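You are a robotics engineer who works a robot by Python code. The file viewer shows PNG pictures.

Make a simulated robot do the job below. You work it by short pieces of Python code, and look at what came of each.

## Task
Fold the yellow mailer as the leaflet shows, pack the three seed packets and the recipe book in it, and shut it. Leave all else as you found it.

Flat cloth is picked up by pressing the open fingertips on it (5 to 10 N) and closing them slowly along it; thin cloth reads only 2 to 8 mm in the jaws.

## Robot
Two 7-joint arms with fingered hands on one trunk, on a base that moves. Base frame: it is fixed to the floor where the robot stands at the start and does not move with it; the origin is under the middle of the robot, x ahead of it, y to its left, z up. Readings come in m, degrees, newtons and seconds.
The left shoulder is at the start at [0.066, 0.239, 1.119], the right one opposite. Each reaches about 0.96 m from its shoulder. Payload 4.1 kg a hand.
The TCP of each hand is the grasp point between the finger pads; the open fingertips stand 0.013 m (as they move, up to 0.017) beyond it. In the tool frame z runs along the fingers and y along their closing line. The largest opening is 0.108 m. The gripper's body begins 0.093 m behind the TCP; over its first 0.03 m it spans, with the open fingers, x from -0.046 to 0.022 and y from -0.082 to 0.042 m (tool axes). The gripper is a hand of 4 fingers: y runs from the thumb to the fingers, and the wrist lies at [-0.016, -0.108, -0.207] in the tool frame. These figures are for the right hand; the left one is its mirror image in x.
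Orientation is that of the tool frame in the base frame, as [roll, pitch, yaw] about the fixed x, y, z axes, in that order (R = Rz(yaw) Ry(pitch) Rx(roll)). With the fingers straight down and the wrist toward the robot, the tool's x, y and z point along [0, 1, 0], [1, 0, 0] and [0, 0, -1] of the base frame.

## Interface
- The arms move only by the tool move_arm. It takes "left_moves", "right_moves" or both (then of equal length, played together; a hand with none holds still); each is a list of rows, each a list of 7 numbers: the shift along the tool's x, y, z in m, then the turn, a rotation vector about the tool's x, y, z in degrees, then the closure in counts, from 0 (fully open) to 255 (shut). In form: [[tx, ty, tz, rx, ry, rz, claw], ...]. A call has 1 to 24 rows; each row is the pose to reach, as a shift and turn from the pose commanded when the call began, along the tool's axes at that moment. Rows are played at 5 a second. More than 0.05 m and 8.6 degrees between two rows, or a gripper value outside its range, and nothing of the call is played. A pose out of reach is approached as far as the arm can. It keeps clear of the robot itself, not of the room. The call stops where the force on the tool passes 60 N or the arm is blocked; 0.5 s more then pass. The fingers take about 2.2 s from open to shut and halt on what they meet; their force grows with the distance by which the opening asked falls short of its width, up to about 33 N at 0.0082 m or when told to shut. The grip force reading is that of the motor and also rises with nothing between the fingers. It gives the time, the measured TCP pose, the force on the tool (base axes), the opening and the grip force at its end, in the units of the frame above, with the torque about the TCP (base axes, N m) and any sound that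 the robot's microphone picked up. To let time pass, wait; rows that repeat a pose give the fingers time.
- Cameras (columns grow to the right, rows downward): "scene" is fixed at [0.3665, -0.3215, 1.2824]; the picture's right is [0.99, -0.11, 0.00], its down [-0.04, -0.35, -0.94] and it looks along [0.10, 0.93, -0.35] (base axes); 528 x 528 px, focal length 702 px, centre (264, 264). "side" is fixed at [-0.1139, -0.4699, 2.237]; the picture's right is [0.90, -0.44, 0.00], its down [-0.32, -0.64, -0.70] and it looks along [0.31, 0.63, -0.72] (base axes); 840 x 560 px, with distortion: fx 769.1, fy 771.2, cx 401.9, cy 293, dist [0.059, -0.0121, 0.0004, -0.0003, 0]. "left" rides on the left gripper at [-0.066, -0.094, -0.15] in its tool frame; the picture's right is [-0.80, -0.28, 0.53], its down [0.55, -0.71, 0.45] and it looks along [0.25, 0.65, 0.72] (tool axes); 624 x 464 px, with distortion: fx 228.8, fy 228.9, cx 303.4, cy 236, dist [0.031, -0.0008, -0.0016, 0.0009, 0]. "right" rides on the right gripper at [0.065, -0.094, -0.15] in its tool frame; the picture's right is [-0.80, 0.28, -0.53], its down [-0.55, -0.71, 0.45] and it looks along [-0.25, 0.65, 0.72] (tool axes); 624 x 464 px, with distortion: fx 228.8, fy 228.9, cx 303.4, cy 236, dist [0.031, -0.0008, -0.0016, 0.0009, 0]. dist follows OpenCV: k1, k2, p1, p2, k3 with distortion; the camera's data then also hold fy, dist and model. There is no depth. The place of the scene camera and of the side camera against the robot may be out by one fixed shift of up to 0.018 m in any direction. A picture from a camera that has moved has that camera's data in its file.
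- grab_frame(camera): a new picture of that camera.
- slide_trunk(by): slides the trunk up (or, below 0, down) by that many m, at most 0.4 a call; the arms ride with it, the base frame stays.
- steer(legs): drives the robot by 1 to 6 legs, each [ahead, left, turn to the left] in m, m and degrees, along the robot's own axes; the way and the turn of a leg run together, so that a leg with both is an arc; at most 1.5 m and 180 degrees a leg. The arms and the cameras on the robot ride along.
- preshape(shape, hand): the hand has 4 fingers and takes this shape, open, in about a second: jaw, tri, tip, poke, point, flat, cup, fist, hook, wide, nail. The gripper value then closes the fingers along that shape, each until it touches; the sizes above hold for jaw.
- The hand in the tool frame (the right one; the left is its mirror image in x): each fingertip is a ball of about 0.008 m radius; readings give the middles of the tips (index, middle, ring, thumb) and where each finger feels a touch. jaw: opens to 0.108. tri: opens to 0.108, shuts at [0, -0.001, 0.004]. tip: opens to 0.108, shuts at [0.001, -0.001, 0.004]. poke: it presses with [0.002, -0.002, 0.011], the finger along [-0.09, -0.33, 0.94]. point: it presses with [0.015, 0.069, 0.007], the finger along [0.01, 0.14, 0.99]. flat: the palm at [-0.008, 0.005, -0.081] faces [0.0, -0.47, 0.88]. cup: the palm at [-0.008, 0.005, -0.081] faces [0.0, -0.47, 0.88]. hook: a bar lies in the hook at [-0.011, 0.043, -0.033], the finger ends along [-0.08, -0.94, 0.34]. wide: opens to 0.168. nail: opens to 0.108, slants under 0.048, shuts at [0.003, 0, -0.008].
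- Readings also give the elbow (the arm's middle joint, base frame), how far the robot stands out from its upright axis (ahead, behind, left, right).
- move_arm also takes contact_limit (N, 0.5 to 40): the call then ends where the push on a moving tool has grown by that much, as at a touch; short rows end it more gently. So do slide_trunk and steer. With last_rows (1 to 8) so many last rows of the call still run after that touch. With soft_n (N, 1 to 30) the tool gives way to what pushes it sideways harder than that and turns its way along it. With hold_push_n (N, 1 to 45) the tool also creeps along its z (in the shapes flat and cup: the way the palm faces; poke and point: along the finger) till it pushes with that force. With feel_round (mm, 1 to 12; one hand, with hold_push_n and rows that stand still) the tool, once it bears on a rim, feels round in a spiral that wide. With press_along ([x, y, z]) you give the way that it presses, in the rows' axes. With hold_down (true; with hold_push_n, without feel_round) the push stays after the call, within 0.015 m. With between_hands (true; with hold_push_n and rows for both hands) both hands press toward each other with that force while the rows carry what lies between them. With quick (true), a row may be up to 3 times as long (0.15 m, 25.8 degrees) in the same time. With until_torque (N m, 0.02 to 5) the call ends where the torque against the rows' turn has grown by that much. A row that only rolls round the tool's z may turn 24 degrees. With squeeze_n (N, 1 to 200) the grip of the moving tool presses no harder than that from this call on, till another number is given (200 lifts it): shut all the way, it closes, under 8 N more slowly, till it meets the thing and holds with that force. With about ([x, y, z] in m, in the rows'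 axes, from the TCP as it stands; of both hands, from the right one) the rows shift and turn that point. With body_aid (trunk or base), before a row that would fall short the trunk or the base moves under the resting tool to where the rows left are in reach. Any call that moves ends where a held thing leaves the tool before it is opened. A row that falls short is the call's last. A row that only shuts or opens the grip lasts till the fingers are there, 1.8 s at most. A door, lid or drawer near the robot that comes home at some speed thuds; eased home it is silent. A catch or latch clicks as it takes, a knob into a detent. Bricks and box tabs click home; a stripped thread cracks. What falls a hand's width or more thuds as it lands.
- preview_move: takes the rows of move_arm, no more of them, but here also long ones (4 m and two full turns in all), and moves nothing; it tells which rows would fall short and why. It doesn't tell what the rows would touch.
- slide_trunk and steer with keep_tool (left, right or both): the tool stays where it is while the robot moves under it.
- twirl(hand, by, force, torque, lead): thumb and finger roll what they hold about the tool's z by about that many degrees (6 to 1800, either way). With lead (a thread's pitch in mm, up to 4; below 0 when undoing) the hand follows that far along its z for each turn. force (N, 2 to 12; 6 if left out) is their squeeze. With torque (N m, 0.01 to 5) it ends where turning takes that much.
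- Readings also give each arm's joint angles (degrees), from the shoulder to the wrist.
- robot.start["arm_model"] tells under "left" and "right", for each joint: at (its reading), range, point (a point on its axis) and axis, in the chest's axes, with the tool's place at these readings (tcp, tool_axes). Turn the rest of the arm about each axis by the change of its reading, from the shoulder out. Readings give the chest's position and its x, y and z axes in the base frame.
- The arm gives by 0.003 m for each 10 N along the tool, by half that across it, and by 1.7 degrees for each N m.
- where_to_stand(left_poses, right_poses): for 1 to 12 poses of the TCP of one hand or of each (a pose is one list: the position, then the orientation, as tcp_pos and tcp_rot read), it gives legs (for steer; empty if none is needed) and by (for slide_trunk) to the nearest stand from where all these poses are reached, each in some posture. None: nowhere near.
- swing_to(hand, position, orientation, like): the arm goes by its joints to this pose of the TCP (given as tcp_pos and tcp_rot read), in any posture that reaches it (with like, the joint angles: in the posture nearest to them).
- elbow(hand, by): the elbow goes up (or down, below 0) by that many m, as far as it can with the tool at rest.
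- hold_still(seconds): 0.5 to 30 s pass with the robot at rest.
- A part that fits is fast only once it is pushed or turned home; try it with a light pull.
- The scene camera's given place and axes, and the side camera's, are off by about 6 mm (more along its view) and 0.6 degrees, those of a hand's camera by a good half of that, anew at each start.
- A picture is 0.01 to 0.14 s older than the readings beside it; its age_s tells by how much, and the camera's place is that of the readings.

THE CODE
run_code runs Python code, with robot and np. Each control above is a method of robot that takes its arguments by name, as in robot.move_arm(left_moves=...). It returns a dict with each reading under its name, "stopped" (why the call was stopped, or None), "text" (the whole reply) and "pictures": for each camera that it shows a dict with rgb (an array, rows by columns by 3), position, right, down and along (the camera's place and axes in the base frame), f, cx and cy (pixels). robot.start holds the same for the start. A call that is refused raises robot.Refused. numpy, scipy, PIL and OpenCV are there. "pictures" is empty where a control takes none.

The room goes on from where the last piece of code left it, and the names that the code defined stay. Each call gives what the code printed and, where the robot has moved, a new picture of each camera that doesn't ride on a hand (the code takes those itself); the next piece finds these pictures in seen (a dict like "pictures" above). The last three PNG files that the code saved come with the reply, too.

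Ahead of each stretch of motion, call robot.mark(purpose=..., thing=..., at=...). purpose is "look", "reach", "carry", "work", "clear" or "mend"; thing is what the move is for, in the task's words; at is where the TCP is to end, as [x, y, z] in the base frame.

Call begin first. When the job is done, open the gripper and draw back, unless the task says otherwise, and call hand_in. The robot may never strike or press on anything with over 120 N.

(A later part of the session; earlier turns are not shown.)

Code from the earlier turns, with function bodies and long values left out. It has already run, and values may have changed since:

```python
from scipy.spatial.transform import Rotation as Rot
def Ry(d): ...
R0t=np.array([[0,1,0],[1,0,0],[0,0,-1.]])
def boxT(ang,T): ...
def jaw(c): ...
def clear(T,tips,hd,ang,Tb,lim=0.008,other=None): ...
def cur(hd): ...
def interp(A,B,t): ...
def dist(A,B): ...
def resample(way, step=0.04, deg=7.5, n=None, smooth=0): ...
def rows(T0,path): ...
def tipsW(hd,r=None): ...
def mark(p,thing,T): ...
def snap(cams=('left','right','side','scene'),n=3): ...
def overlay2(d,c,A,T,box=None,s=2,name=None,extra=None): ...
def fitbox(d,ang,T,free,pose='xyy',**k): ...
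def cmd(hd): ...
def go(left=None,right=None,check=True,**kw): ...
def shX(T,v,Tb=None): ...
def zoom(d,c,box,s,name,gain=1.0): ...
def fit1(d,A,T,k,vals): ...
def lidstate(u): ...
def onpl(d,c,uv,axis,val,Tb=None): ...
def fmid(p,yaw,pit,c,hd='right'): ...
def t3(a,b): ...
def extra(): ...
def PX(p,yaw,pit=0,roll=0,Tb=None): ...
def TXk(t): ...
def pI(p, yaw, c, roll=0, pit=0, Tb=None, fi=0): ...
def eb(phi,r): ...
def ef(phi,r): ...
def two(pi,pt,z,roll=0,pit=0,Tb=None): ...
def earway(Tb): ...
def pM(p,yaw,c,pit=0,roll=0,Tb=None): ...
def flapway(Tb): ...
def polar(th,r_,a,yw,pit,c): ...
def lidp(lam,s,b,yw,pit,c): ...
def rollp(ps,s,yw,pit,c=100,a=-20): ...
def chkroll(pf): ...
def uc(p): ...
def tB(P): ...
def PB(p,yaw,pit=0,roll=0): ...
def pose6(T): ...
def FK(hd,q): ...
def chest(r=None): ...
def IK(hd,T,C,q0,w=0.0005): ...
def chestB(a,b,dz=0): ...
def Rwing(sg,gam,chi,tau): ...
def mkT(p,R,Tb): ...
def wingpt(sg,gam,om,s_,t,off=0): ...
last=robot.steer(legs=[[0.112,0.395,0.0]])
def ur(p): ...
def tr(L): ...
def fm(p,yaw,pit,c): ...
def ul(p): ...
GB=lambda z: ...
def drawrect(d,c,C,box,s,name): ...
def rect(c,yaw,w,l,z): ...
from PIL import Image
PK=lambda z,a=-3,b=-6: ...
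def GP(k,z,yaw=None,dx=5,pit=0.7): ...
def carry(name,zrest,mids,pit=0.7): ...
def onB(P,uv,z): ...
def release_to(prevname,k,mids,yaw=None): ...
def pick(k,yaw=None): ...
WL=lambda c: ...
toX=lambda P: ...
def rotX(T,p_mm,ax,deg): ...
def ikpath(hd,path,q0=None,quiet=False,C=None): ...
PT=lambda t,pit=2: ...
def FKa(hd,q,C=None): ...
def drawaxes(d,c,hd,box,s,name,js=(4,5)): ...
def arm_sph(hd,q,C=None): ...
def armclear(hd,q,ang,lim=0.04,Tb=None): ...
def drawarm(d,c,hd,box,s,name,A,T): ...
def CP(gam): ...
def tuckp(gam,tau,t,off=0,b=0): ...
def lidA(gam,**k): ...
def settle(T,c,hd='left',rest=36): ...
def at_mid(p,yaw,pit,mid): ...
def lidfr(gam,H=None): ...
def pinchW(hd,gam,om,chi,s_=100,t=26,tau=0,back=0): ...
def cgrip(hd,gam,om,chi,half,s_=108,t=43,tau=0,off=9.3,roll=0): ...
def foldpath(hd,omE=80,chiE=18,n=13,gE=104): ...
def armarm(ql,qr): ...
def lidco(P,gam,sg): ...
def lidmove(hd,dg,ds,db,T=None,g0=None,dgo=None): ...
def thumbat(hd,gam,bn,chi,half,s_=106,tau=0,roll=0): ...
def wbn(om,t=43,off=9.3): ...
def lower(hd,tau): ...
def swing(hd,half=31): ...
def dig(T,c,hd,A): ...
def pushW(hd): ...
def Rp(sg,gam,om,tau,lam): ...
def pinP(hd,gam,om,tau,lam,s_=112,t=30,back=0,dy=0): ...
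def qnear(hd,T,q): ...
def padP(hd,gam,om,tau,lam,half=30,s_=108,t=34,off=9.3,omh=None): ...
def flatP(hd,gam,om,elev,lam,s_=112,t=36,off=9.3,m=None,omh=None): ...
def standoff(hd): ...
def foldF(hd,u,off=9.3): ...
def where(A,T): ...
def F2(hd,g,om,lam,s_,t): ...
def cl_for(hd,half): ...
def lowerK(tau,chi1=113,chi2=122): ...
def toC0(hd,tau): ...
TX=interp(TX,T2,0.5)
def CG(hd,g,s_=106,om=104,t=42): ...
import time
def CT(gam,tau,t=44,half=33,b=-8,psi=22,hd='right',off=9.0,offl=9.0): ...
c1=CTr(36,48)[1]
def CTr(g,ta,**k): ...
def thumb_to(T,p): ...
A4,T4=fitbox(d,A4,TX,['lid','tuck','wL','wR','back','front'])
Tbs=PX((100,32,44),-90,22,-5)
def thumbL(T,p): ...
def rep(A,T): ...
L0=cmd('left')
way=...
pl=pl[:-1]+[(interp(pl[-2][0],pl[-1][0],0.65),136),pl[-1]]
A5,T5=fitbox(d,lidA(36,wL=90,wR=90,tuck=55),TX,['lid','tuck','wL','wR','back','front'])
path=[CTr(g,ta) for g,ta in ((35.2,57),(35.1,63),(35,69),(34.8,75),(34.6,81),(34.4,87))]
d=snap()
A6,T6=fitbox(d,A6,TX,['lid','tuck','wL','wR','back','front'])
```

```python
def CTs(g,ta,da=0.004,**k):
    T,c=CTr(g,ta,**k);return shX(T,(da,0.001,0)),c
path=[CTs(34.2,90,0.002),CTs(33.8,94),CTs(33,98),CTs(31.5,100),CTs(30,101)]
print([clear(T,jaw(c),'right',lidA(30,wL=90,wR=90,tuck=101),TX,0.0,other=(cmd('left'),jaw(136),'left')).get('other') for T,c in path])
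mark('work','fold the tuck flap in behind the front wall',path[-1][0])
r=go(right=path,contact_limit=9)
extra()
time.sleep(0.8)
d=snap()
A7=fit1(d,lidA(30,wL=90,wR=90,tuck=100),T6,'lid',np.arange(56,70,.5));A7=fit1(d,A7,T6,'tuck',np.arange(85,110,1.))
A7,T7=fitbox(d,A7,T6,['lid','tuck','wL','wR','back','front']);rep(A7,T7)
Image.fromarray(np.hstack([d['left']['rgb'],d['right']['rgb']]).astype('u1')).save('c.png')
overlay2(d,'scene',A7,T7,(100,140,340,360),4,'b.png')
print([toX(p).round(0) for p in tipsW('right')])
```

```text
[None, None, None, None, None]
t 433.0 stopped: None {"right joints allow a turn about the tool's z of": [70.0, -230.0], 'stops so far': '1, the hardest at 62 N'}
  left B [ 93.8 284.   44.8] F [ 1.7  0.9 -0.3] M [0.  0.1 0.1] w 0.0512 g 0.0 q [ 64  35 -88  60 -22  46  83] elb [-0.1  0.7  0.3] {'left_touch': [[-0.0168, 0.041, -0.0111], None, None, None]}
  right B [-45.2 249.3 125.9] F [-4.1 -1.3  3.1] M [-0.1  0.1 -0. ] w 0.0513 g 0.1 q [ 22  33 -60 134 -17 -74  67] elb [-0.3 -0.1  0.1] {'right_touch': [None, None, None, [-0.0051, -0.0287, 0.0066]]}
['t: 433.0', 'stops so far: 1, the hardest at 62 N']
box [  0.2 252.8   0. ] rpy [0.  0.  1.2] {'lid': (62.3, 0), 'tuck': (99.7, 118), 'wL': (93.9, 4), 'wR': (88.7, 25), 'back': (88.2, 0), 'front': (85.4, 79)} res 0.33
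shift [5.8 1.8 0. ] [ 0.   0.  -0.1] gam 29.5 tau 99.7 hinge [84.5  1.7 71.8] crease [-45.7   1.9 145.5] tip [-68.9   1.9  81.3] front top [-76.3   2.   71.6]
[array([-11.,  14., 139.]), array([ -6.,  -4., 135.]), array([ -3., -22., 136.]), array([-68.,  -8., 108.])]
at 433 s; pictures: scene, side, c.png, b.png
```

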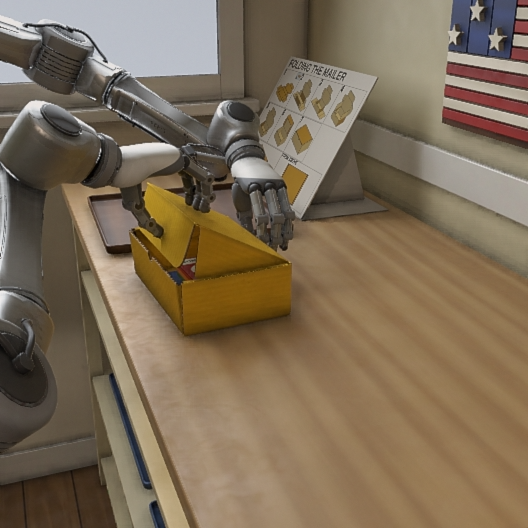

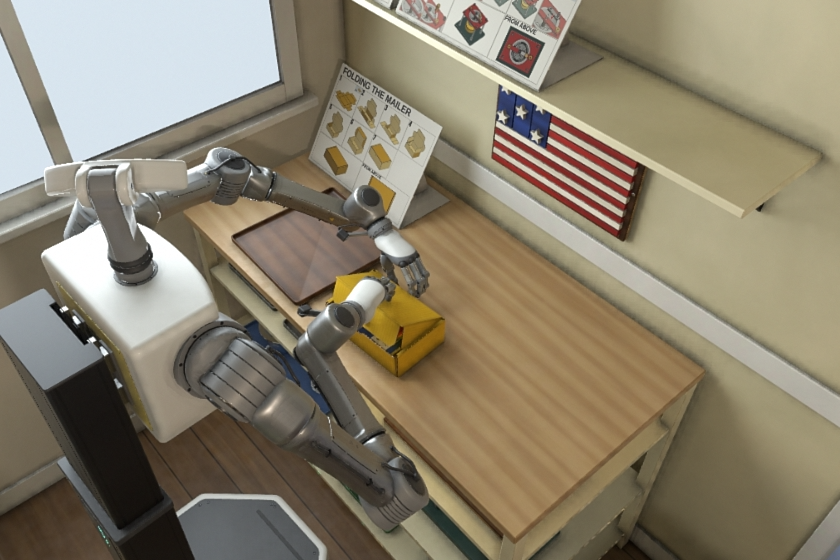

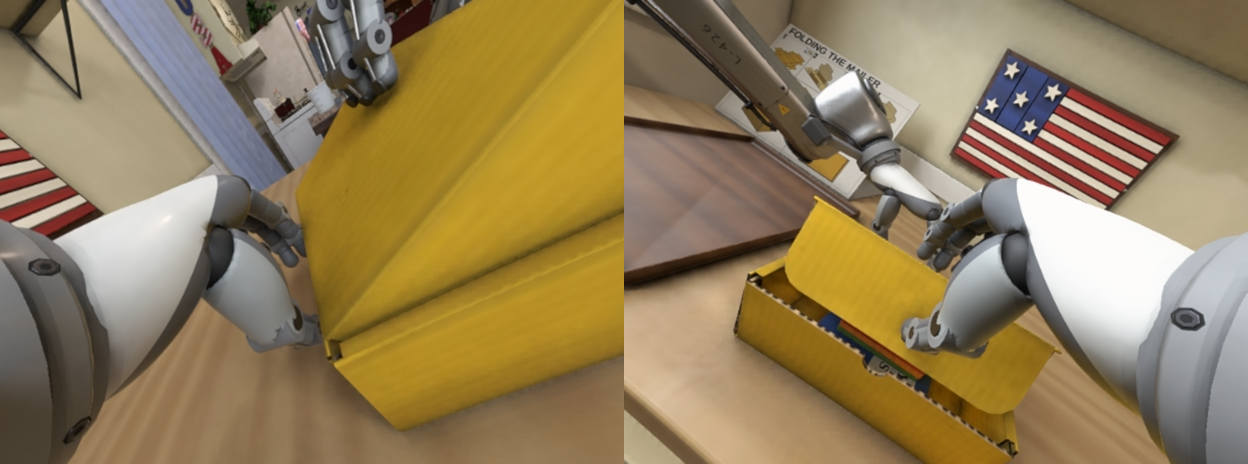

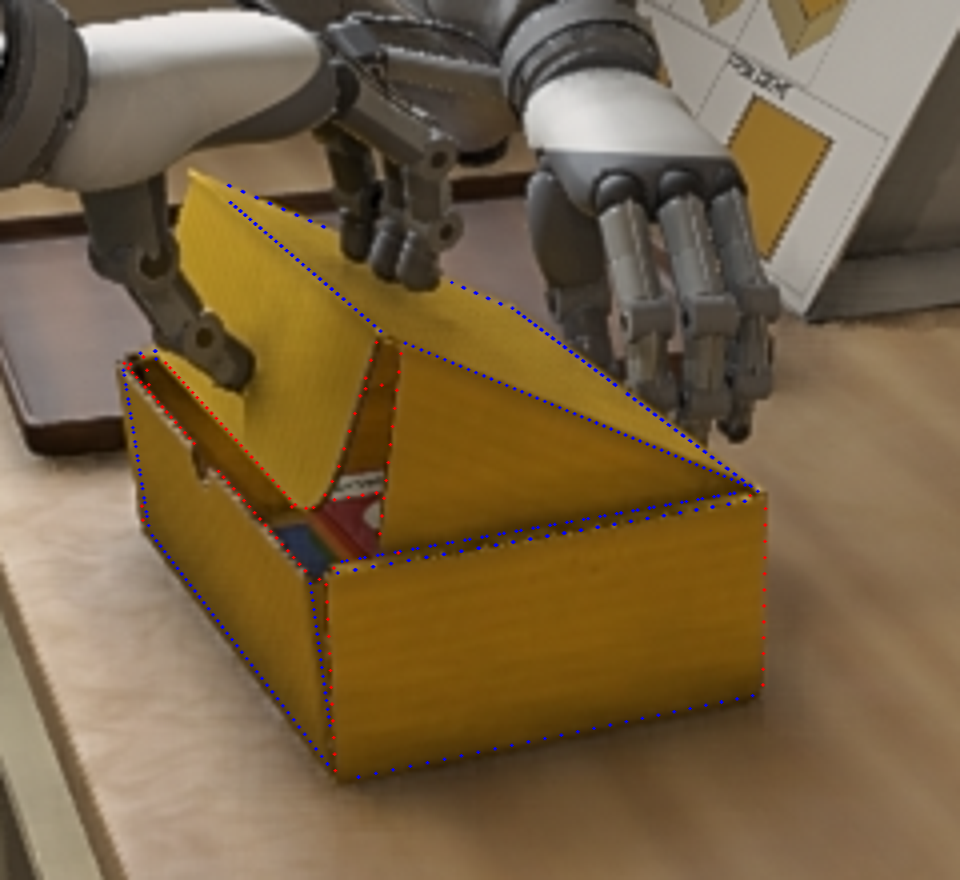

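```python
path=[CTs(28.3,102),CTs(26.5,102.5),CTs(24.7,102.5),CTs(23,102),CTs(21.5,101)]
mark('work','slide the tuck flap in behind the front wall',path[-1][0])
r=go(right=path,contact_limit=6)
extra()
time.sleep(0.8)
d=snap()
A8=fit1(d,lidA(21,wL=90,wR=90,tuck=100,back=88.2),T7,'lid',np.arange(62,76,.5));A8=fit1(d,A8,T7,'tuck',np.arange(85,110,1.))
A8,T8=fitbox(d,A8,T7,['lid','tuck','wR','back','front']);rep(A8,T8)
Image.fromarray(np.hstack([d['left']['rgb'],d['right']['rgb']]).astype('u1')).save('c.png')
overlay2(d,'scene',A8,T8,(100,140,340,360),4,'b.png');zoom(d,'right',(100,180,460,464),3,'a.png')
print([toX(p).round(0) for p in tipsW('right')])
```

```text
t 434.4 stopped: None {"right joints allow a turn about the tool's z of": [70.0, -220.0], 'stops so far': '1, the hardest at 62 N'}
  left B [ 93.7 283.8  44.9] F [2.1 0.6 0. ] M [-0.   0.1  0.1] w 0.0512 g 0.1 q [ 64  35 -88  60 -22  46  84] elb [-0.1  0.7  0.3] {'left_touch': [[-0.0166, 0.0404, -0.0101], None, None, None]}
  right B [-53.9 250.5 106.2] F [-2.6 -0.3  2.2] M [-0.   0.1 -0. ] w 0.0501 g 0.1 q [ 15  33 -62 129 -33 -63  71] elb [-0.4 -0.1  0.1] {'right_touch': [None, None, None, [-0.005, -0.0287, 0.008]]}
['t: 434.4', 'stops so far: 1, the hardest at 62 N']
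box [  0.2 252.8   0. ] rpy [0.  0.  1.3] {'lid': (71.9, 0), 'tuck': (97.1, 52), 'wR': (93.8, 17), 'back': (87.7, 0), 'front': (84.7, 73)} res 0.4
shift [5.9 1.8 0. ] [ 0.  0. -0.] gam 20.3 tau 97.1 hinge [85.1  1.8 71.8] crease [-55.2   1.8 123.7] tip [-70.8   1.8  57.3] front top [-77.2   1.8  71.5]
[array([-22.,  16., 123.]), array([-17.,  -2., 120.]), array([-14., -21., 122.]), array([-71.,  -6.,  85.])]
at 434 s; pictures: scene, side, c.png, b.png, a.png
```

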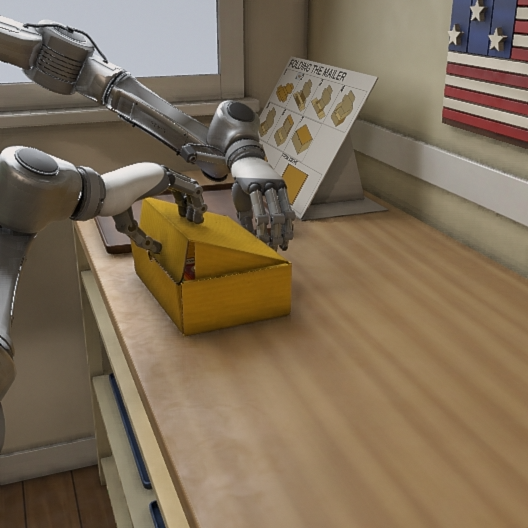

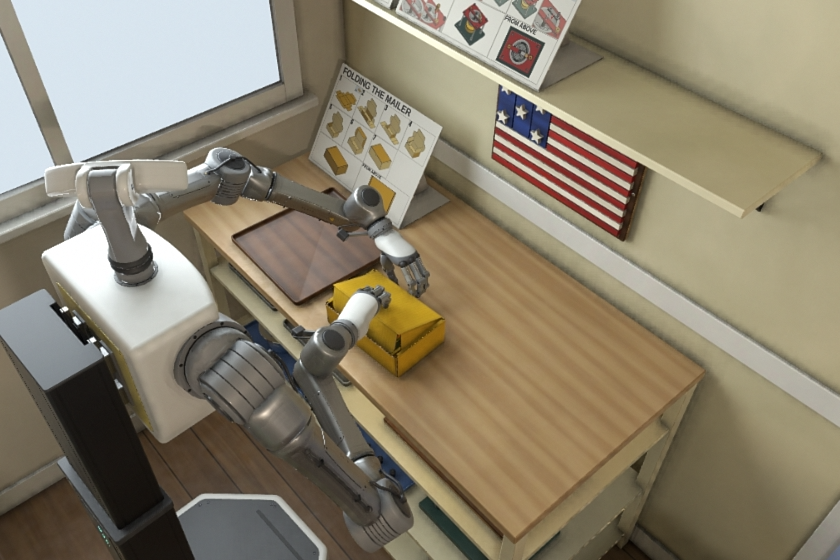

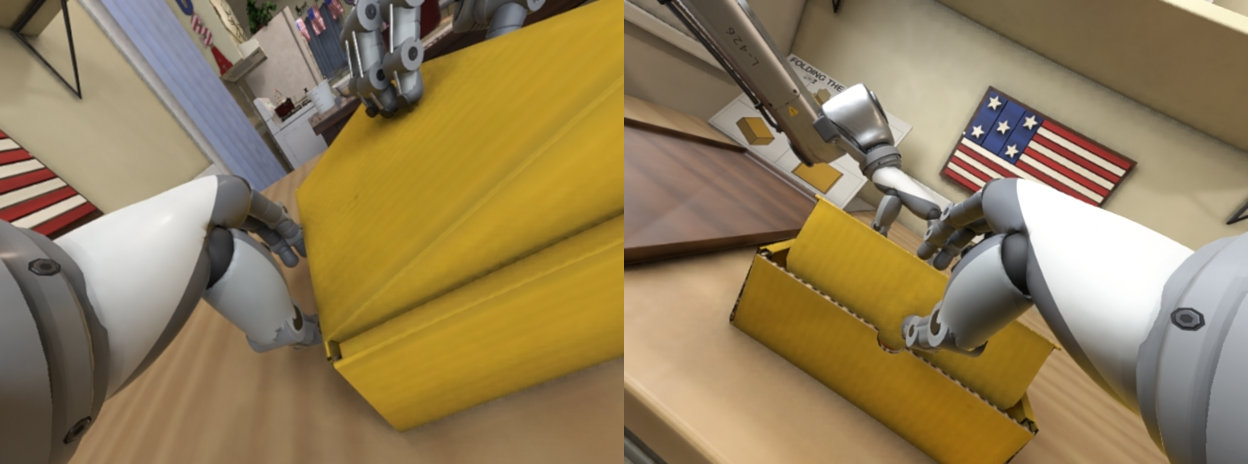

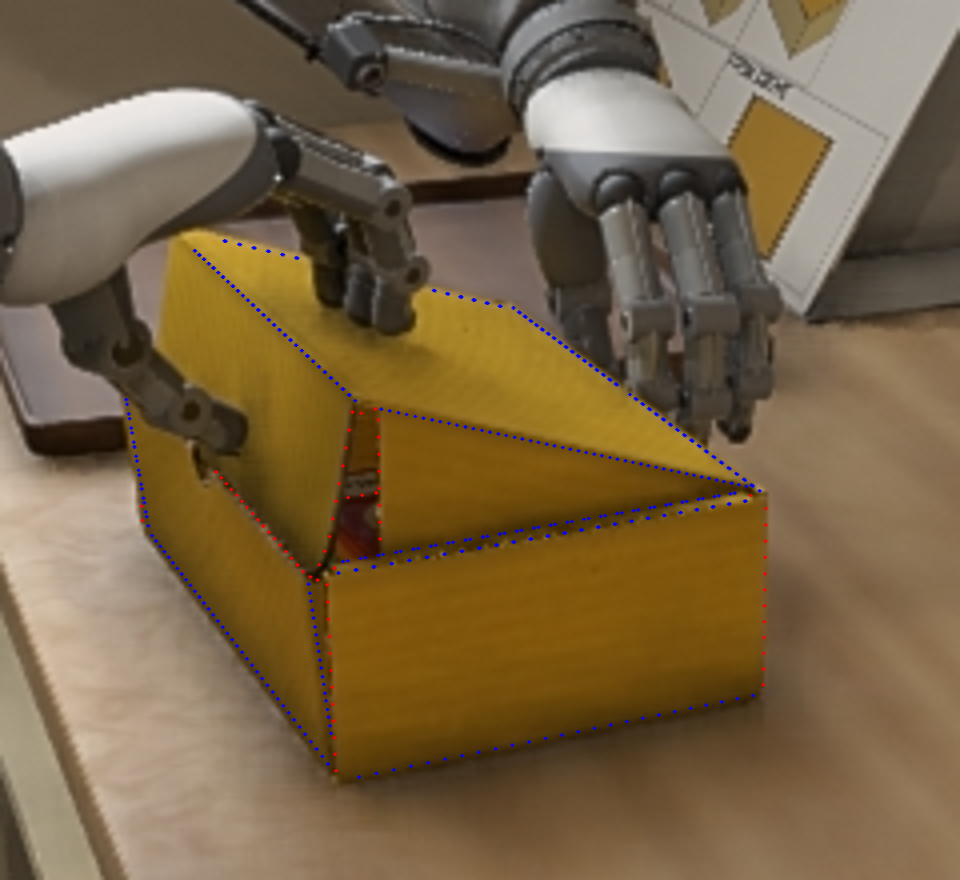

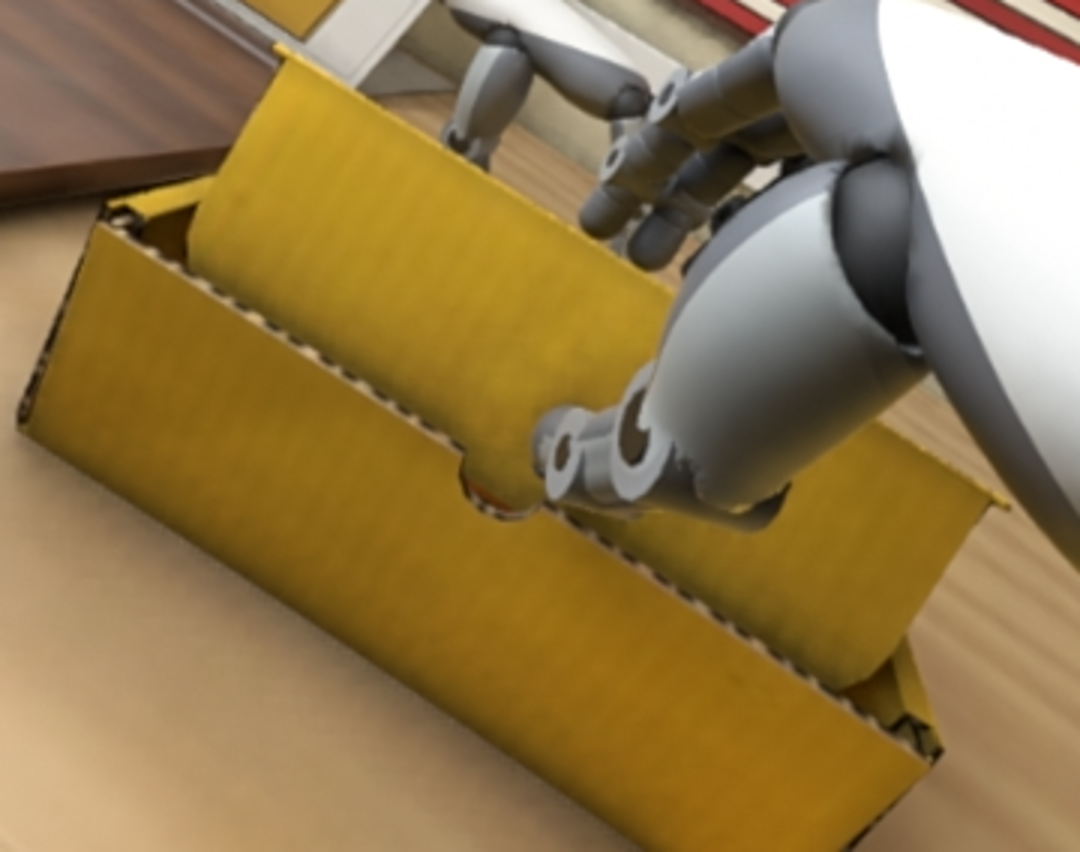

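```python
HN=(85.0,71.8)
def FP(gam,s_,pit,psi=17,b=-2,off=9.0):
    tp=[x*1000 for x in jaw(c1)];H,s,n=lidfr(gam,HN)
    R=Rot.from_rotvec(-n*np.radians(psi)).as_matrix()@Ry(-pit)@R0t
    m=max((R@(x-tp[1]))@n for x in tp[:3])
    return mkT(H+s_*s+np.array([0,b,0])-(off+m)*n-R@tp[1],R,TX),c1
print(CT(21.5,101,half=33,psi=17,b=-7)[2:],dist(FP(20.5,112,33)[0],cmd('right')))
spec=((20.6,118,28.5),(20.2,124,24),(18,128,20),(15,129,17),(12,129,15),(9,129,13),(6,129,12),(3.5,129,11),(1.5,129,11))
path=[FP(*x) for x in spec]
for x,(T,c) in zip(spec,path):
    A={**A8,'lid':180-A8['back']-x[0],'tuck':93-(20-x[0])*0.4}
    print(x,toX(T[:3,:3]@jaw(c)[3]+T[:3,3]).round(0),clear(T,jaw(c),'right',A,T8,0.015,other=(cmd('left'),jaw(136),'left')))
o=ikpath('right',path);print([armclear('right',x[0],A8,Tb=T8) for x in o])
print(robot.preview_move(right_moves=rows(cmd('right'),path))['text'])
```

```text
(34.67533682260475, [(117, 15), (111, -3), (109, -21)]) (np.float64(0.00190252550126952), np.float64(1.7554148481561422))
(20.6, 118, 28.5) [-81.  -8.  92.] {'front': 'th3:12', 'lid': 'idxT:0', 'tuck': 'th3:6'}
(20.2, 124, 24) [-89.  -9.  98.] {'lid': 'idxT:0', 'tuck': 'idxT:13'}
(18, 128, 20) [-97. -11.  99.] {'lid': 'idxT:0', 'tuck': 'idxT:9'}
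(15, 129, 17) [-101.  -12.   96.] {'lid': 'idxT:0', 'tuck': 'idxT:8'}
(12, 129, 15) [-103.  -13.   92.] {'lid': 'idxT:0', 'tuck': 'idxT:8'}
(9, 129, 13) [-105.  -13.   87.] {'lid': 'idxT:0', 'tuck': 'idxT:8'}
(6, 129, 12) [-107.  -14.   82.] {'lid': 'idxT:0', 'tuck': 'idxT:8'}
(3.5, 129, 11) [-108.  -14.   78.] {'lid': 'idxT:0', 'tuck': 'idxT:8'}
(1.5, 129, 11) [-108.  -14.   73.] {'lid': 'idxT:0', 'tuck': 'idxT:8'}
   [-55.   0. 110.] q [ 19  33 -62 132 -24 -71  67] err 0.0 0.0 elb [-352. -371.  112.] wr [-235.  -81.  236.]
   [-62.  -0. 114.] q [ 21  33 -62 135 -17 -76  65] err 0.0 0.0 elb [-337. -369.  118.] wr [-231.  -80.  254.]
   [-68.  -1. 113.] q [ 23  33 -62 137 -12 -81  64] err 0.0 0.0 elb [-324. -367.  123.] wr [-227.  -78.  266.]
   [-72.  -1. 109.] q [ 24  33 -62 137  -8 -84  63] err 0.0 0.0 elb [-316. -365.  126.] wr [-223.  -76.  271.]
   [-74.  -2. 103.] q [ 25  32 -62 137  -6 -86  62] err 0.0 0.0 elb [-311. -363.  127.] wr [-219.  -73.  272.]
   [-76.  -2.  98.] q [ 26  32 -62 137  -4 -87  62] err 0.0 0.0 elb [-306. -361.  129.] wr [-215.  -69.  273.]
   [-77.  -2.  92.] q [ 26  32 -63 136  -4 -88  61] err 0.0 0.0 elb [-305. -359.  129.] wr [-214.  -66.  270.]
   [-78.  -2.  86.] q [ 27  32 -63 136  -3 -89  61] err 0.0 0.0 elb [-303. -357.  129.] wr [-212.  -63.  268.]
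   [-78.  -2.  82.] q [ 26  32 -64 135  -4 -89  61] err 0.0 0.0 elb [-304. -357.  128.] wr [-213.  -62.  264.]
[{}, {}, {}, {}, {}, {}, {}, {}, {}]
every row is in reach
right fingertips at the last pose, as now bent (base frame): [[0.336, 0.623, 0.927], [0.347, 0.608, 0.927], [0.357, 0.593, 0.931], [0.291, 0.576, 0.916]]
at 434 s; pictures: scene, side
```

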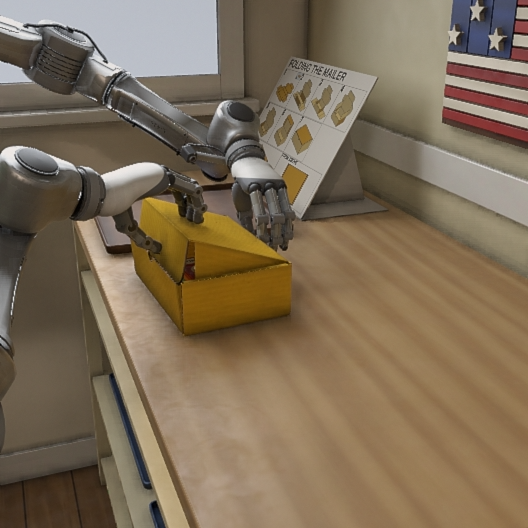

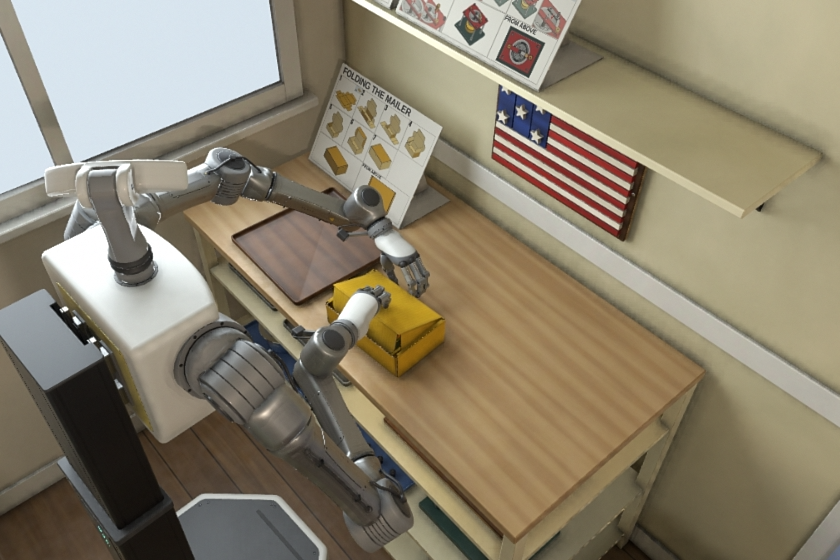

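```python
mark('work','press the lid shut',path[-1][0])
r=go(right=path[:-1]+[FP(2,129,11)],contact_limit=10)
extra()
time.sleep(0.8)
d=snap()
A9=fit1(d,lidA(2,wL=89,wR=89,tuck=88,back=87.7),T8,'lid',np.arange(80,95,.5))
A9,T9=fitbox(d,A9,T8,['lid','back','front']);rep(A9,T9)
Image.fromarray(np.hstack([d['left']['rgb'],d['right']['rgb']]).astype('u1')).save('c.png')
zoom(d,'scene',(100,160,340,360),4,'b.png');zoom(d,'right',(100,180,460,464),3,'a.png')
print([toX(p).round(1) for p in tipsW('right')],last['right_fingertips'])
```

```text
t 437.2 stopped: None {"right joints allow a turn about the tool's z of": [60.0, -330.0], 'stops so far': '1, the hardest at 62 N'}
  left B [ 93.5 283.9  44.7] F [ 0.3  0.2 -1.2] M [-0.  0.  0.] w 0.051 g 0.0 q [ 64  35 -88  60 -22  46  84] elb [-0.1  0.7  0.3] {}
  right B [-83.9 245.2  83.5] F [ 0.8 -1.1  2.1] M [-0.  -0.1 -0. ] w 0.0495 g 0.2 q [ 26  32 -63 136  -4 -89  61] elb [-0.3 -0.1  0.1] {'right_touch': [None, [-0.0132, 0.0294, 0.0126], None, None]}
['t: 437.2', 'stops so far: 1, the hardest at 62 N']
box [ -3.6 253.3   0. ] rpy [0.  0.  1.3] {'lid': (81.6, 0), 'back': (82.0, 0), 'front': (85.3, 66)} res 0.36
shift [2.1 2.4 0. ] [ 0.  0. -0.] gam 16.4 tau 88.0 hinge [88.5  2.4 71.1] crease [-55.1   2.4 113.4] tip [-76.6   2.4  48.6] front top [-80.3   2.4  71.6]
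[array([-49. ,  14.2,  84.3]), array([-45.8,  -4.2,  85. ]), array([-38.8, -21.3,  89.3]), array([-108.7,  -16.3,   74.2])] [[0.0088, 0.0329, 0.0058], [-0.0097, 0.0308, 0.0045], [-0.0281, 0.0334, 0.0004], [-0.0032, -0.0338, 0.0028]]
at 437 s; pictures: scene, side, c.png, b.png, a.png
```

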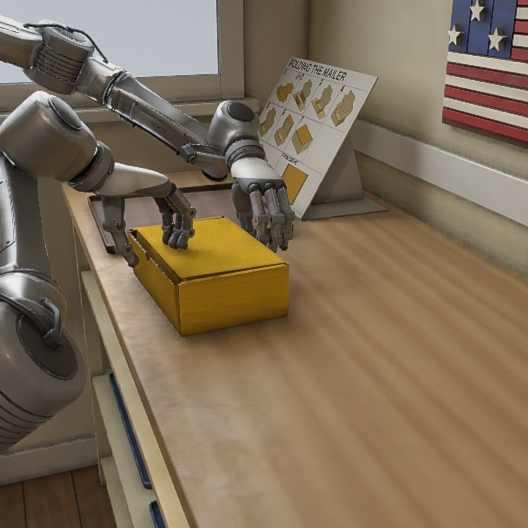

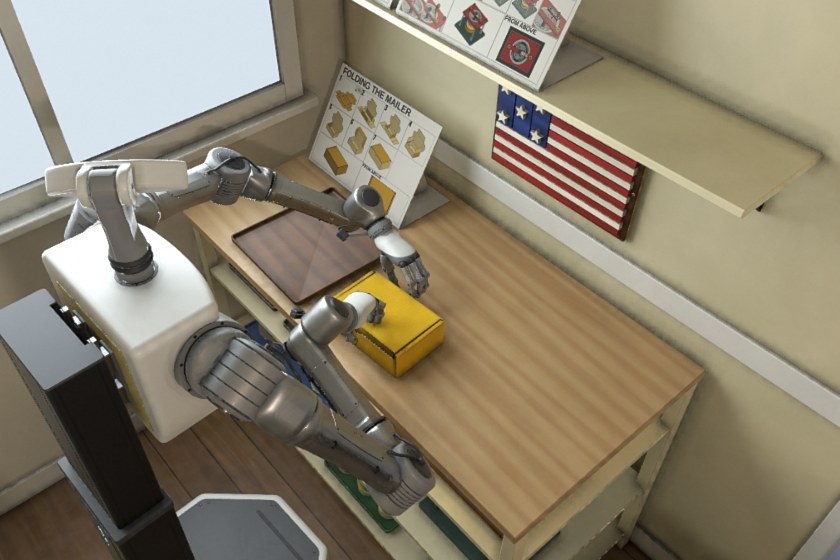

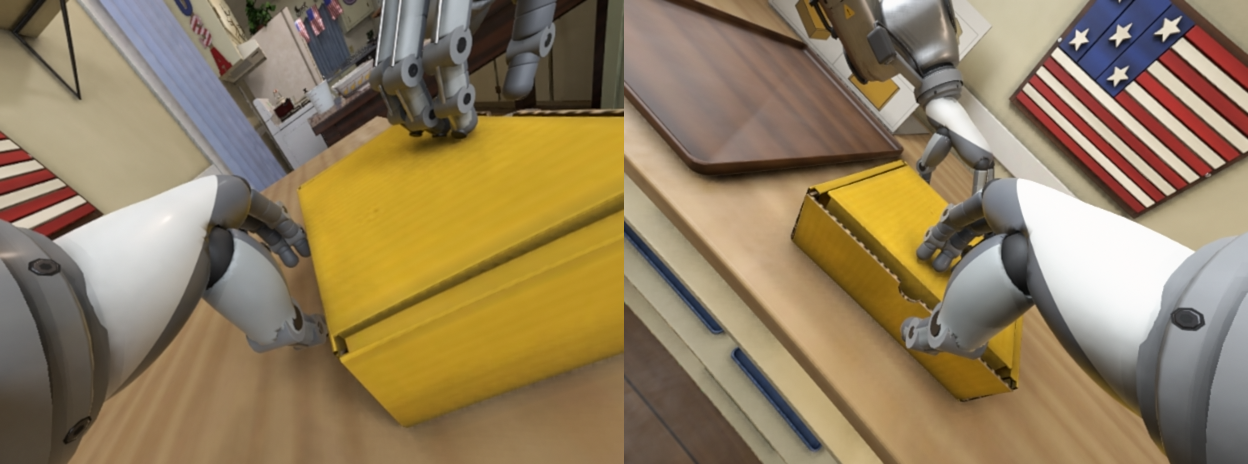

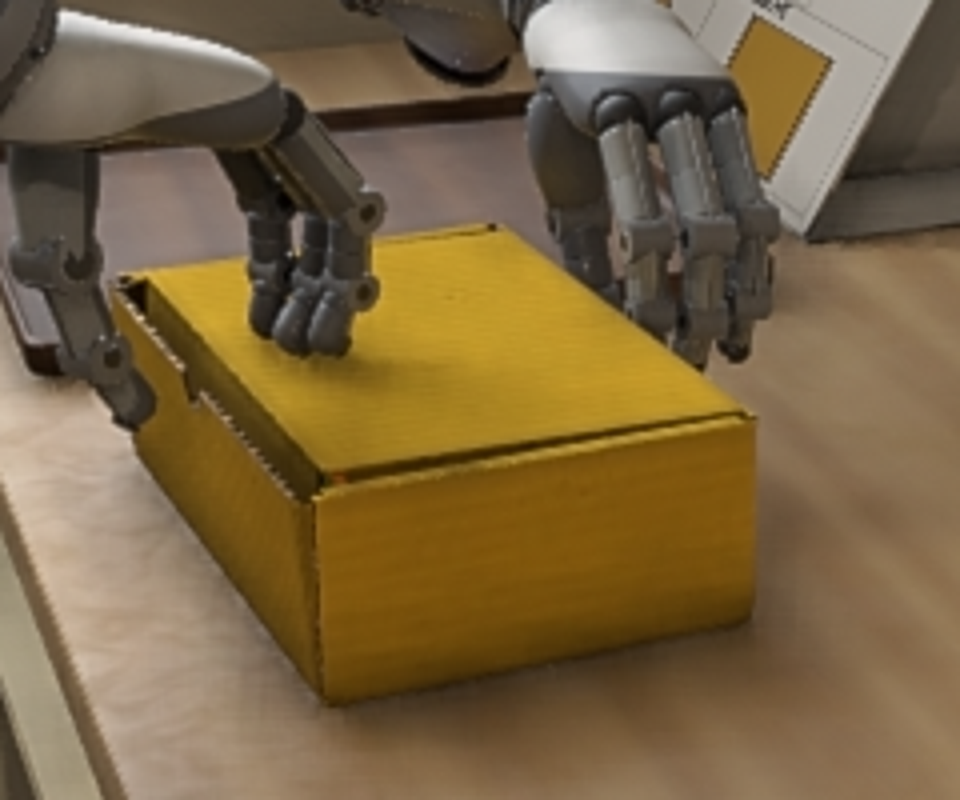

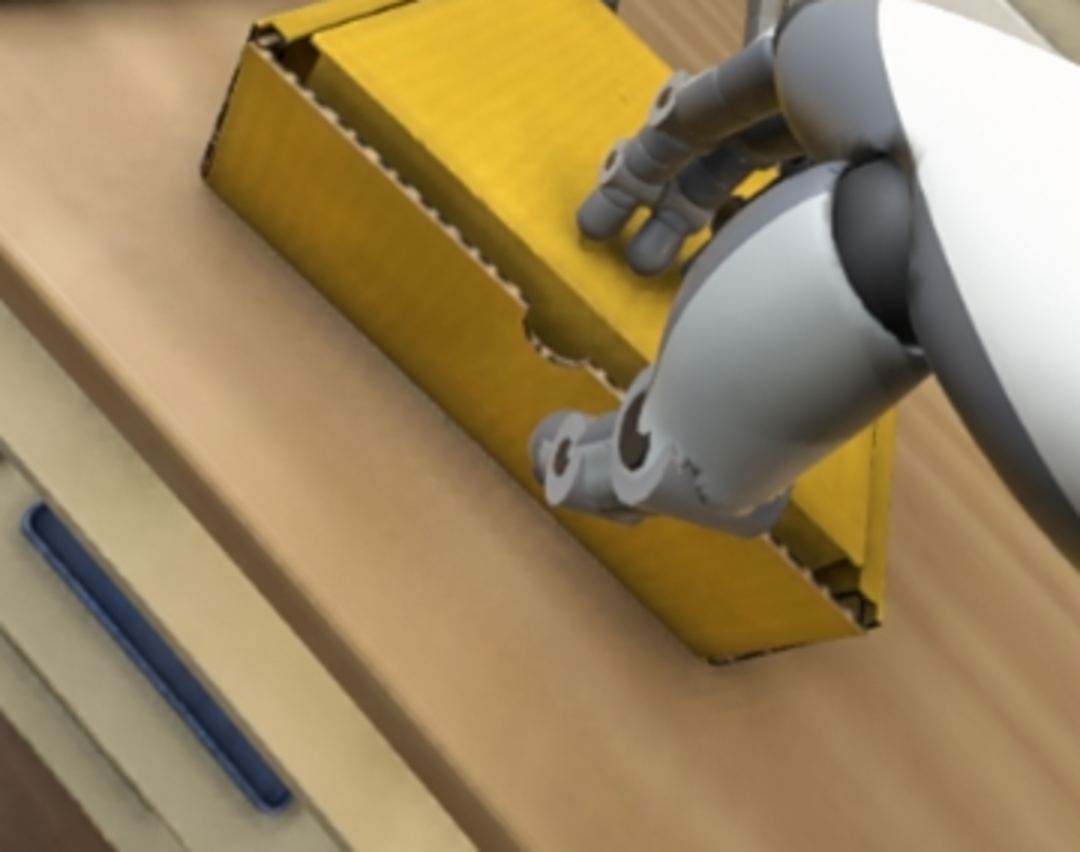

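```python
Tc=cmd('right')
path=[(shX(Tc,(0,0,-0.003)),c1),(shX(Tc,(0,0,-0.0055)),c1)]
mark('work','press the lid home',path[-1][0])
r=go(right=path,contact_limit=8)
extra()
time.sleep(0.8)
d=snap()
Image.fromarray(np.hstack([d['left']['rgb'],d['right']['rgb']]).astype('u1')).save('c.png')
zoom(d,'scene',(100,160,340,360),4,'b.png');zoom(d,'right',(100,140,460,424),3,'a.png')
print([toX(p).round(1) for p in tipsW('right')],last['right_fingertips'])
Tc=cur('right');print([toX(Tc[:3,:3]@np.array(p)+Tc[:3,3]).round(1) for p in last['right_touch'] if p])
```

```text
t 437.9 stopped: None {"right joints allow a turn about the tool's z of": [60.0, -330.0], 'stops so far': '1, the hardest at 62 N'}
  left B [ 93.5 283.9  44.7] F [0.4 0.2 0.9] M [-0. -0.  0.] w 0.051 g 0.1 q [ 64  35 -88  60 -22  46  84] elb [-0.1  0.7  0.3] {}
  right B [-83.6 246.1  78.3] F [-1.1 -0.7  2.9] M [-0.  -0.1 -0. ] w 0.0491 g 0.1 q [ 26  32 -64 135  -4 -88  61] elb [-0.3 -0.1  0.1] {'right_touch': [None, [-0.014, 0.0296, 0.0129], None, None]}
['t: 437.9', 'stops so far: 1, the hardest at 62 N']
[array([-48.6,  15. ,  79.1]), array([-45.5,  -3.3,  79.8]), array([-38.4, -20.5,  84.1]), array([-108.3,  -15.5,   69. ])] [[0.0088, 0.0329, 0.0058], [-0.0097, 0.0308, 0.0045], [-0.0281, 0.0334, 0.0004], [-0.0032, -0.0338, 0.0028]]
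[array([-43.8,  -7.2,  71.3])]
at 438 s; pictures: scene, side, c.png, b.png, a.png
```

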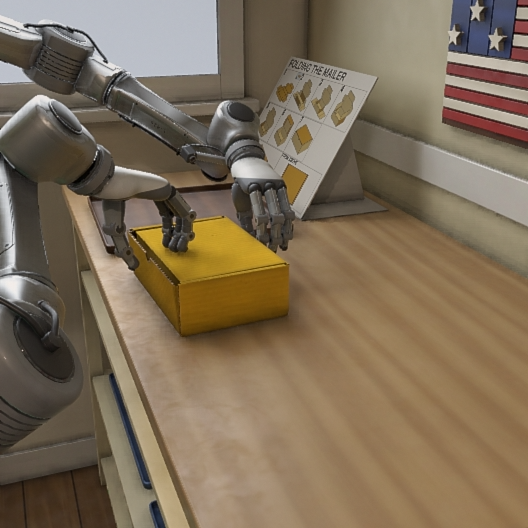

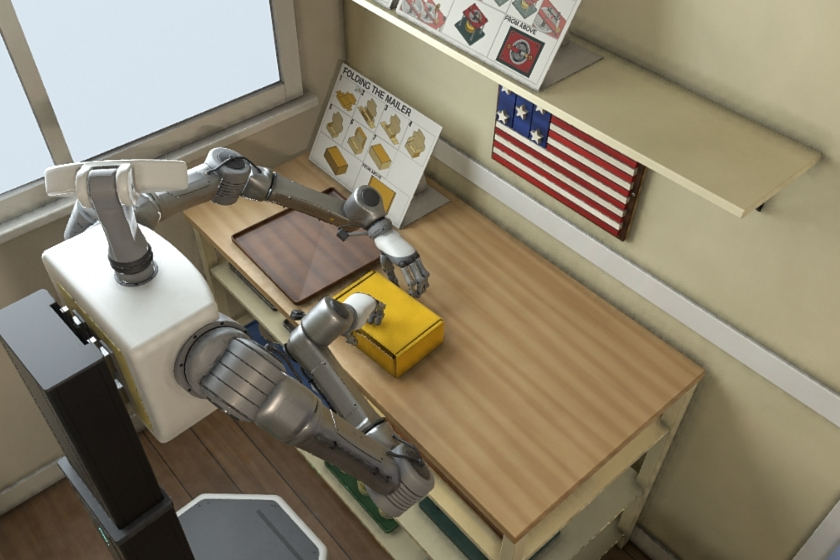

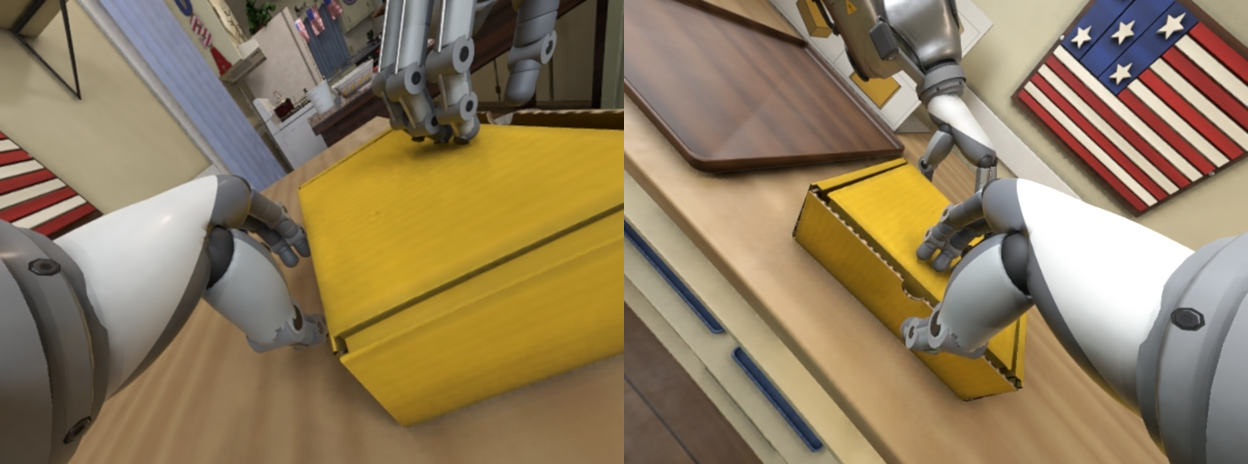

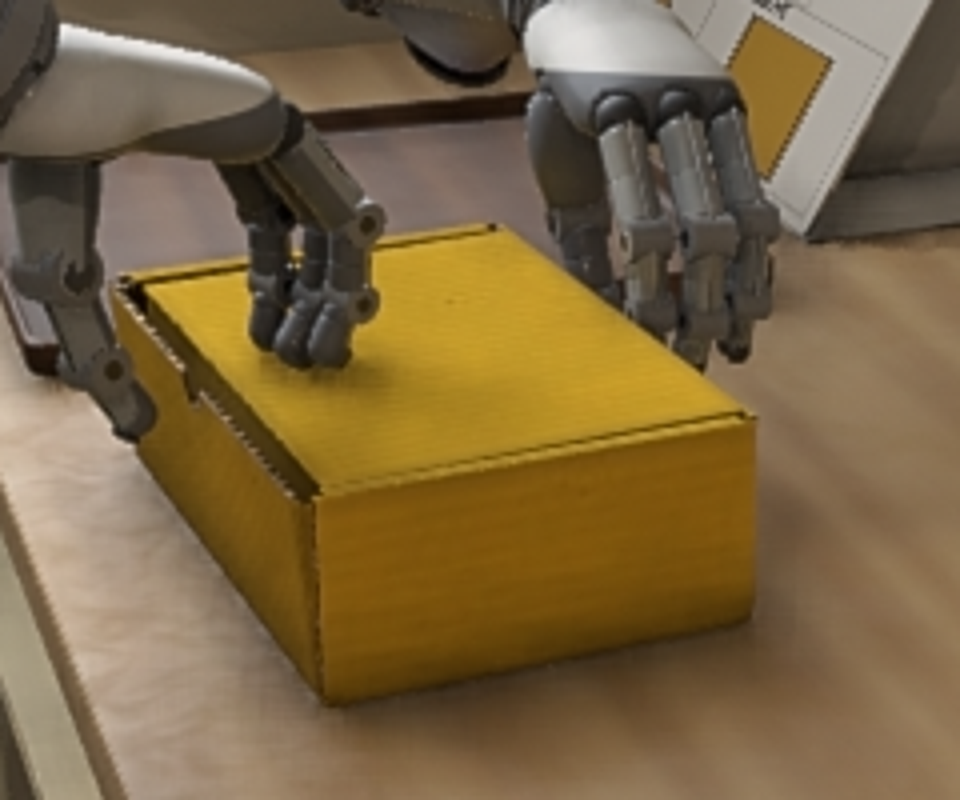

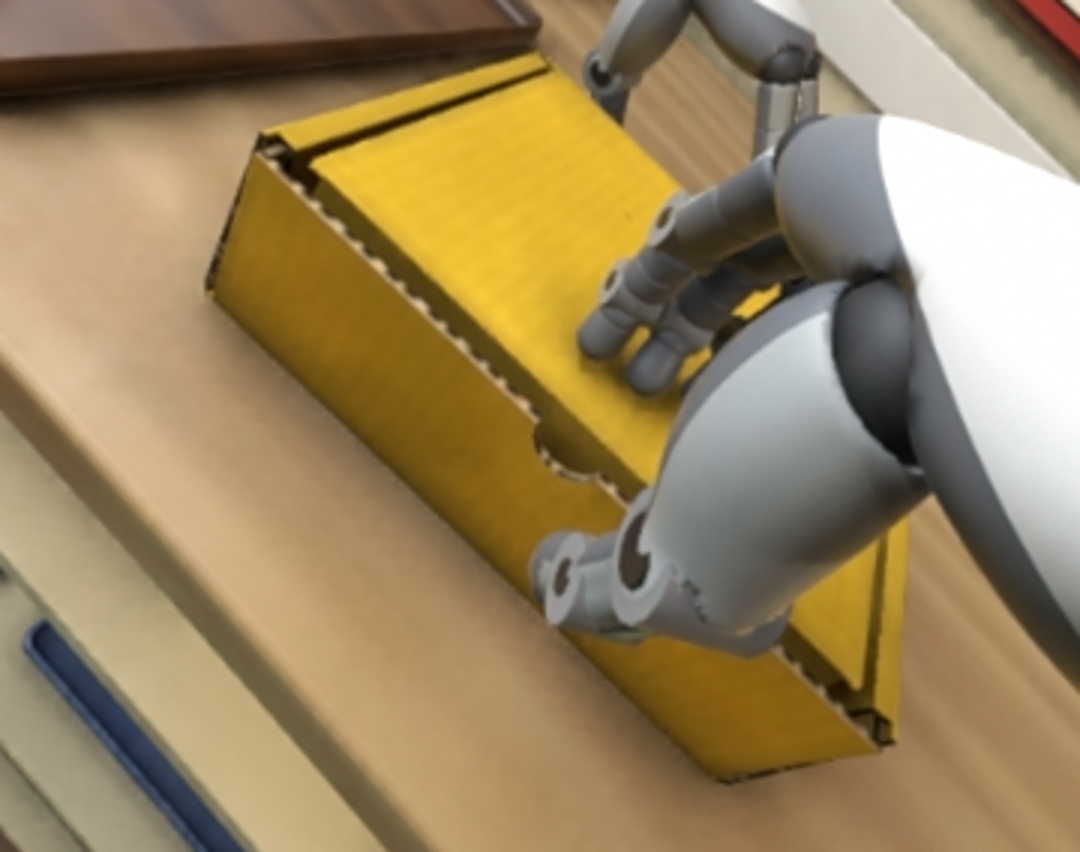

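```python
AF=lidA(0,wL=89,wR=89,tuck=85,back=87.5);AF['lid']=92.5
R0=cmd('right');L0=cmd('left')
Rend=PX((-75,-190,205),55,22)
Lend=PX((60,215,190),-80,32)
wr=[(R0,c1),(shX(R0,(0,0,0.03)),c1),(shX(interp(R0,Rend,0.3),(0,0.01,0.045)),90),(Rend,0)]
wl=[(L0,136),(shX(L0,(0.012,0.005,0.025)),136),(shX(interp(L0,Lend,0.35),(0.03,0,0.05)),90),(Lend,0)]
pr=resample(wr,n=10,smooth=2);pl=resample(wl,n=10,smooth=2)
pr=[(shX(R0,(0,0,0.008)),c1)]+pr;pl=[(shX(L0,(0.004,0,0.004)),136)]+pl
orr=ikpath('right',pr);ol=ikpath('left',pl)
for (Tr,cr),(Tl,cl_),a,b in zip(pr,pl,orr,ol):
    print(round(cr),clear(Tr,jaw(cr),'right',AF,T8,0.02,other=(Tl,jaw(cl_),'left')),clear(Tl,jaw(cl_),'left',AF,T8,0.02),armclear('right',a[0],AF),armclear('left',b[0],AF),armarm(b[0],a[0]))
print(robot.preview_move(right_moves=rows(R0,pr),left_moves=rows(L0,pl))['text'])
print(max(dist(a[0],b[0]) for a,b in zip(pr,pr[1:])),max(dist(a[0],b[0])[1] for a,b in zip(pr,pr[1:])),max(dist(a[0],b[0]) for a,b in zip(pl,pl[1:])))
```

```text
[-78.  -2.  86.] q [ 26  31 -63 135  -3 -89  61] err 0.0 0.0 elb [-303. -356.  128.] wr [-213.  -62.  268.]
   [-78.  -4. 102.] q [ 28  32 -62 137  -1 -91  60] err 0.0 0.0 elb [-295. -357.  134.] wr [-212.  -65.  284.]
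   [-78. -16. 123.] q [ 28  34 -59 141   2 -90  57] err 0.0 0.0 elb [-297. -370.  141.] wr [-211.  -86.  302.]
   [-78. -32. 141.] q [ 18  24 -43 143   6 -92  35] err 0.0 0.0 elb [-348. -320.   89.] wr [-209. -112.  318.]
   [-77. -52. 155.] q [   8  -12  -17  143    2 -104  -12] err 0.0 0.0 elb [-405.  -98.   60.] wr [-205. -144.  328.]
   [-77. -74. 166.] q [  14  -22   -2  143    5 -112  -27] err 4.7 0.9 elb [-377.  -43.   86.] wr [-193. -176.  337.]
   [-76. -97. 175.] q [  16  -16    4  143   18 -114  -25] err 14.1 0.9 elb [-359.  -83.   77.] wr [-180. -210.  336.]
   [ -76. -120.  183.] q [  17   -5    8  143   36 -114  -19] err 14.8 2.4 elb [-346. -156.   67.] wr [-166. -251.  342.]
   [ -76. -143.  190.] q [  18    1   14  143   49 -114  -18] err 10.0 2.2 elb [-342. -197.   68.] wr [-164. -286.  346.]
   [ -75. -167.  198.] q [  18    5   19  143   58 -114  -19] err 3.1 0.8 elb [-341. -226.   70.] wr [-167. -315.  352.]
   [ -75. -190.  205.] q [  18    8   24  141   67 -114  -20] err 0.0 0.0 elb [-338. -254.   75.] wr [-164. -345.  356.]
   [104.  32.  48.] q [ 64  34 -88  58 -21  47  83] err 0.0 0.0 elb [-114.  402.  305.] wr [138. 209. 197.]
   [109.  39.  67.] q [ 65  36 -88  60 -21  48  84] err 0.0 0.0 elb [-112.  410.  317.] wr [143. 216. 216.]
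   [113.  52.  88.] q [ 66  39 -87  63 -21  47  85] err 0.0 0.0 elb [-115.  427.  329.] wr [142. 232. 235.]
   [114.  68. 109.] q [ 66  42 -86  66 -21  47  86] err 0.0 0.0 elb [-120.  446.  339.] wr [139. 251. 253.]
   [113.  86. 127.] q [ 66  46 -84  70 -21  46  86] err 0.0 0.0 elb [-129.  467.  349.] wr [132. 271. 269.]
   [108. 106. 143.] q [ 65  50 -83  74 -20  45  86] err 0.0 0.0 elb [-141.  490.  355.] wr [121. 294. 281.]
   [100. 127. 155.] q [ 63  54 -81  78 -20  43  86] err 0.0 0.0 elb [-157.  514.  360.] wr [107. 319. 289.]
   [ 91. 149. 165.] q [ 61  58 -79  82 -20  42  85] err 0.0 0.0 elb [-174.  536.  364.] wr [ 92. 343. 295.]
   [ 81. 171. 173.] q [ 58  62 -77  86 -19  41  84] err 0.0 0.0 elb [-194.  558.  367.] wr [ 75. 368. 300.]
   [ 70. 193. 182.] q [ 56  66 -74  89 -18  41  83] err 0.0 0.0 elb [-215.  577.  370.] wr [ 58. 392. 304.]
   [ 60. 215. 190.] q [ 52  69 -72  92 -16  40  81] err 0.0 0.0 elb [-237.  594.  374.] wr [ 41. 416. 308.]
136 {'lid': 'midT:7', 'tuck': 'idxT:13'} {'back': 'idxT:0', 'lid': 'idxT:1'} {} {} 347
134 {} {'back': 'idxT:6', 'lid': 'idxT:6'} {} {} 356
122 {} {} {} {} 378
107 {} {} {} {} 409
91 {} {} {} {} 416
75 {} {} {} {} 436
60 {} {} {} {} 470
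45 {} {} {} {} 521
30 {} {} {} {} 571
15 {} {} {} {} 619
0 {} {} {} {} 665
right hand would fall short: row 6, 7, 8, 9, 10, 11 (row 6: the arm would meet the robot's body; short by 0.023 m and 4.0 degrees; another posture of the arm reaches the last pose; with body_aid the robot looks for a place from which the rows are in reach)
left fingertips at the last pose, as now bent (base frame): [[0.384, 0.817, 1.047], [0.399, 0.825, 1.047], [0.414, 0.835, 1.049], [0.366, 0.872, 1.012]]
right fingertips at the last pose, as now bent (base frame): [[0.378, 0.453, 1.055], [0.396, 0.446, 1.056], [0.413, 0.441, 1.06], [0.372, 0.391, 1.033]]
(np.float64(0.024458903650589923), np.float64(4.558855226325036)) 4.575305789435161 (np.float64(0.02578092882715914), np.float64(1.9832701675215922))
at 438 s; pictures: scene, side
```

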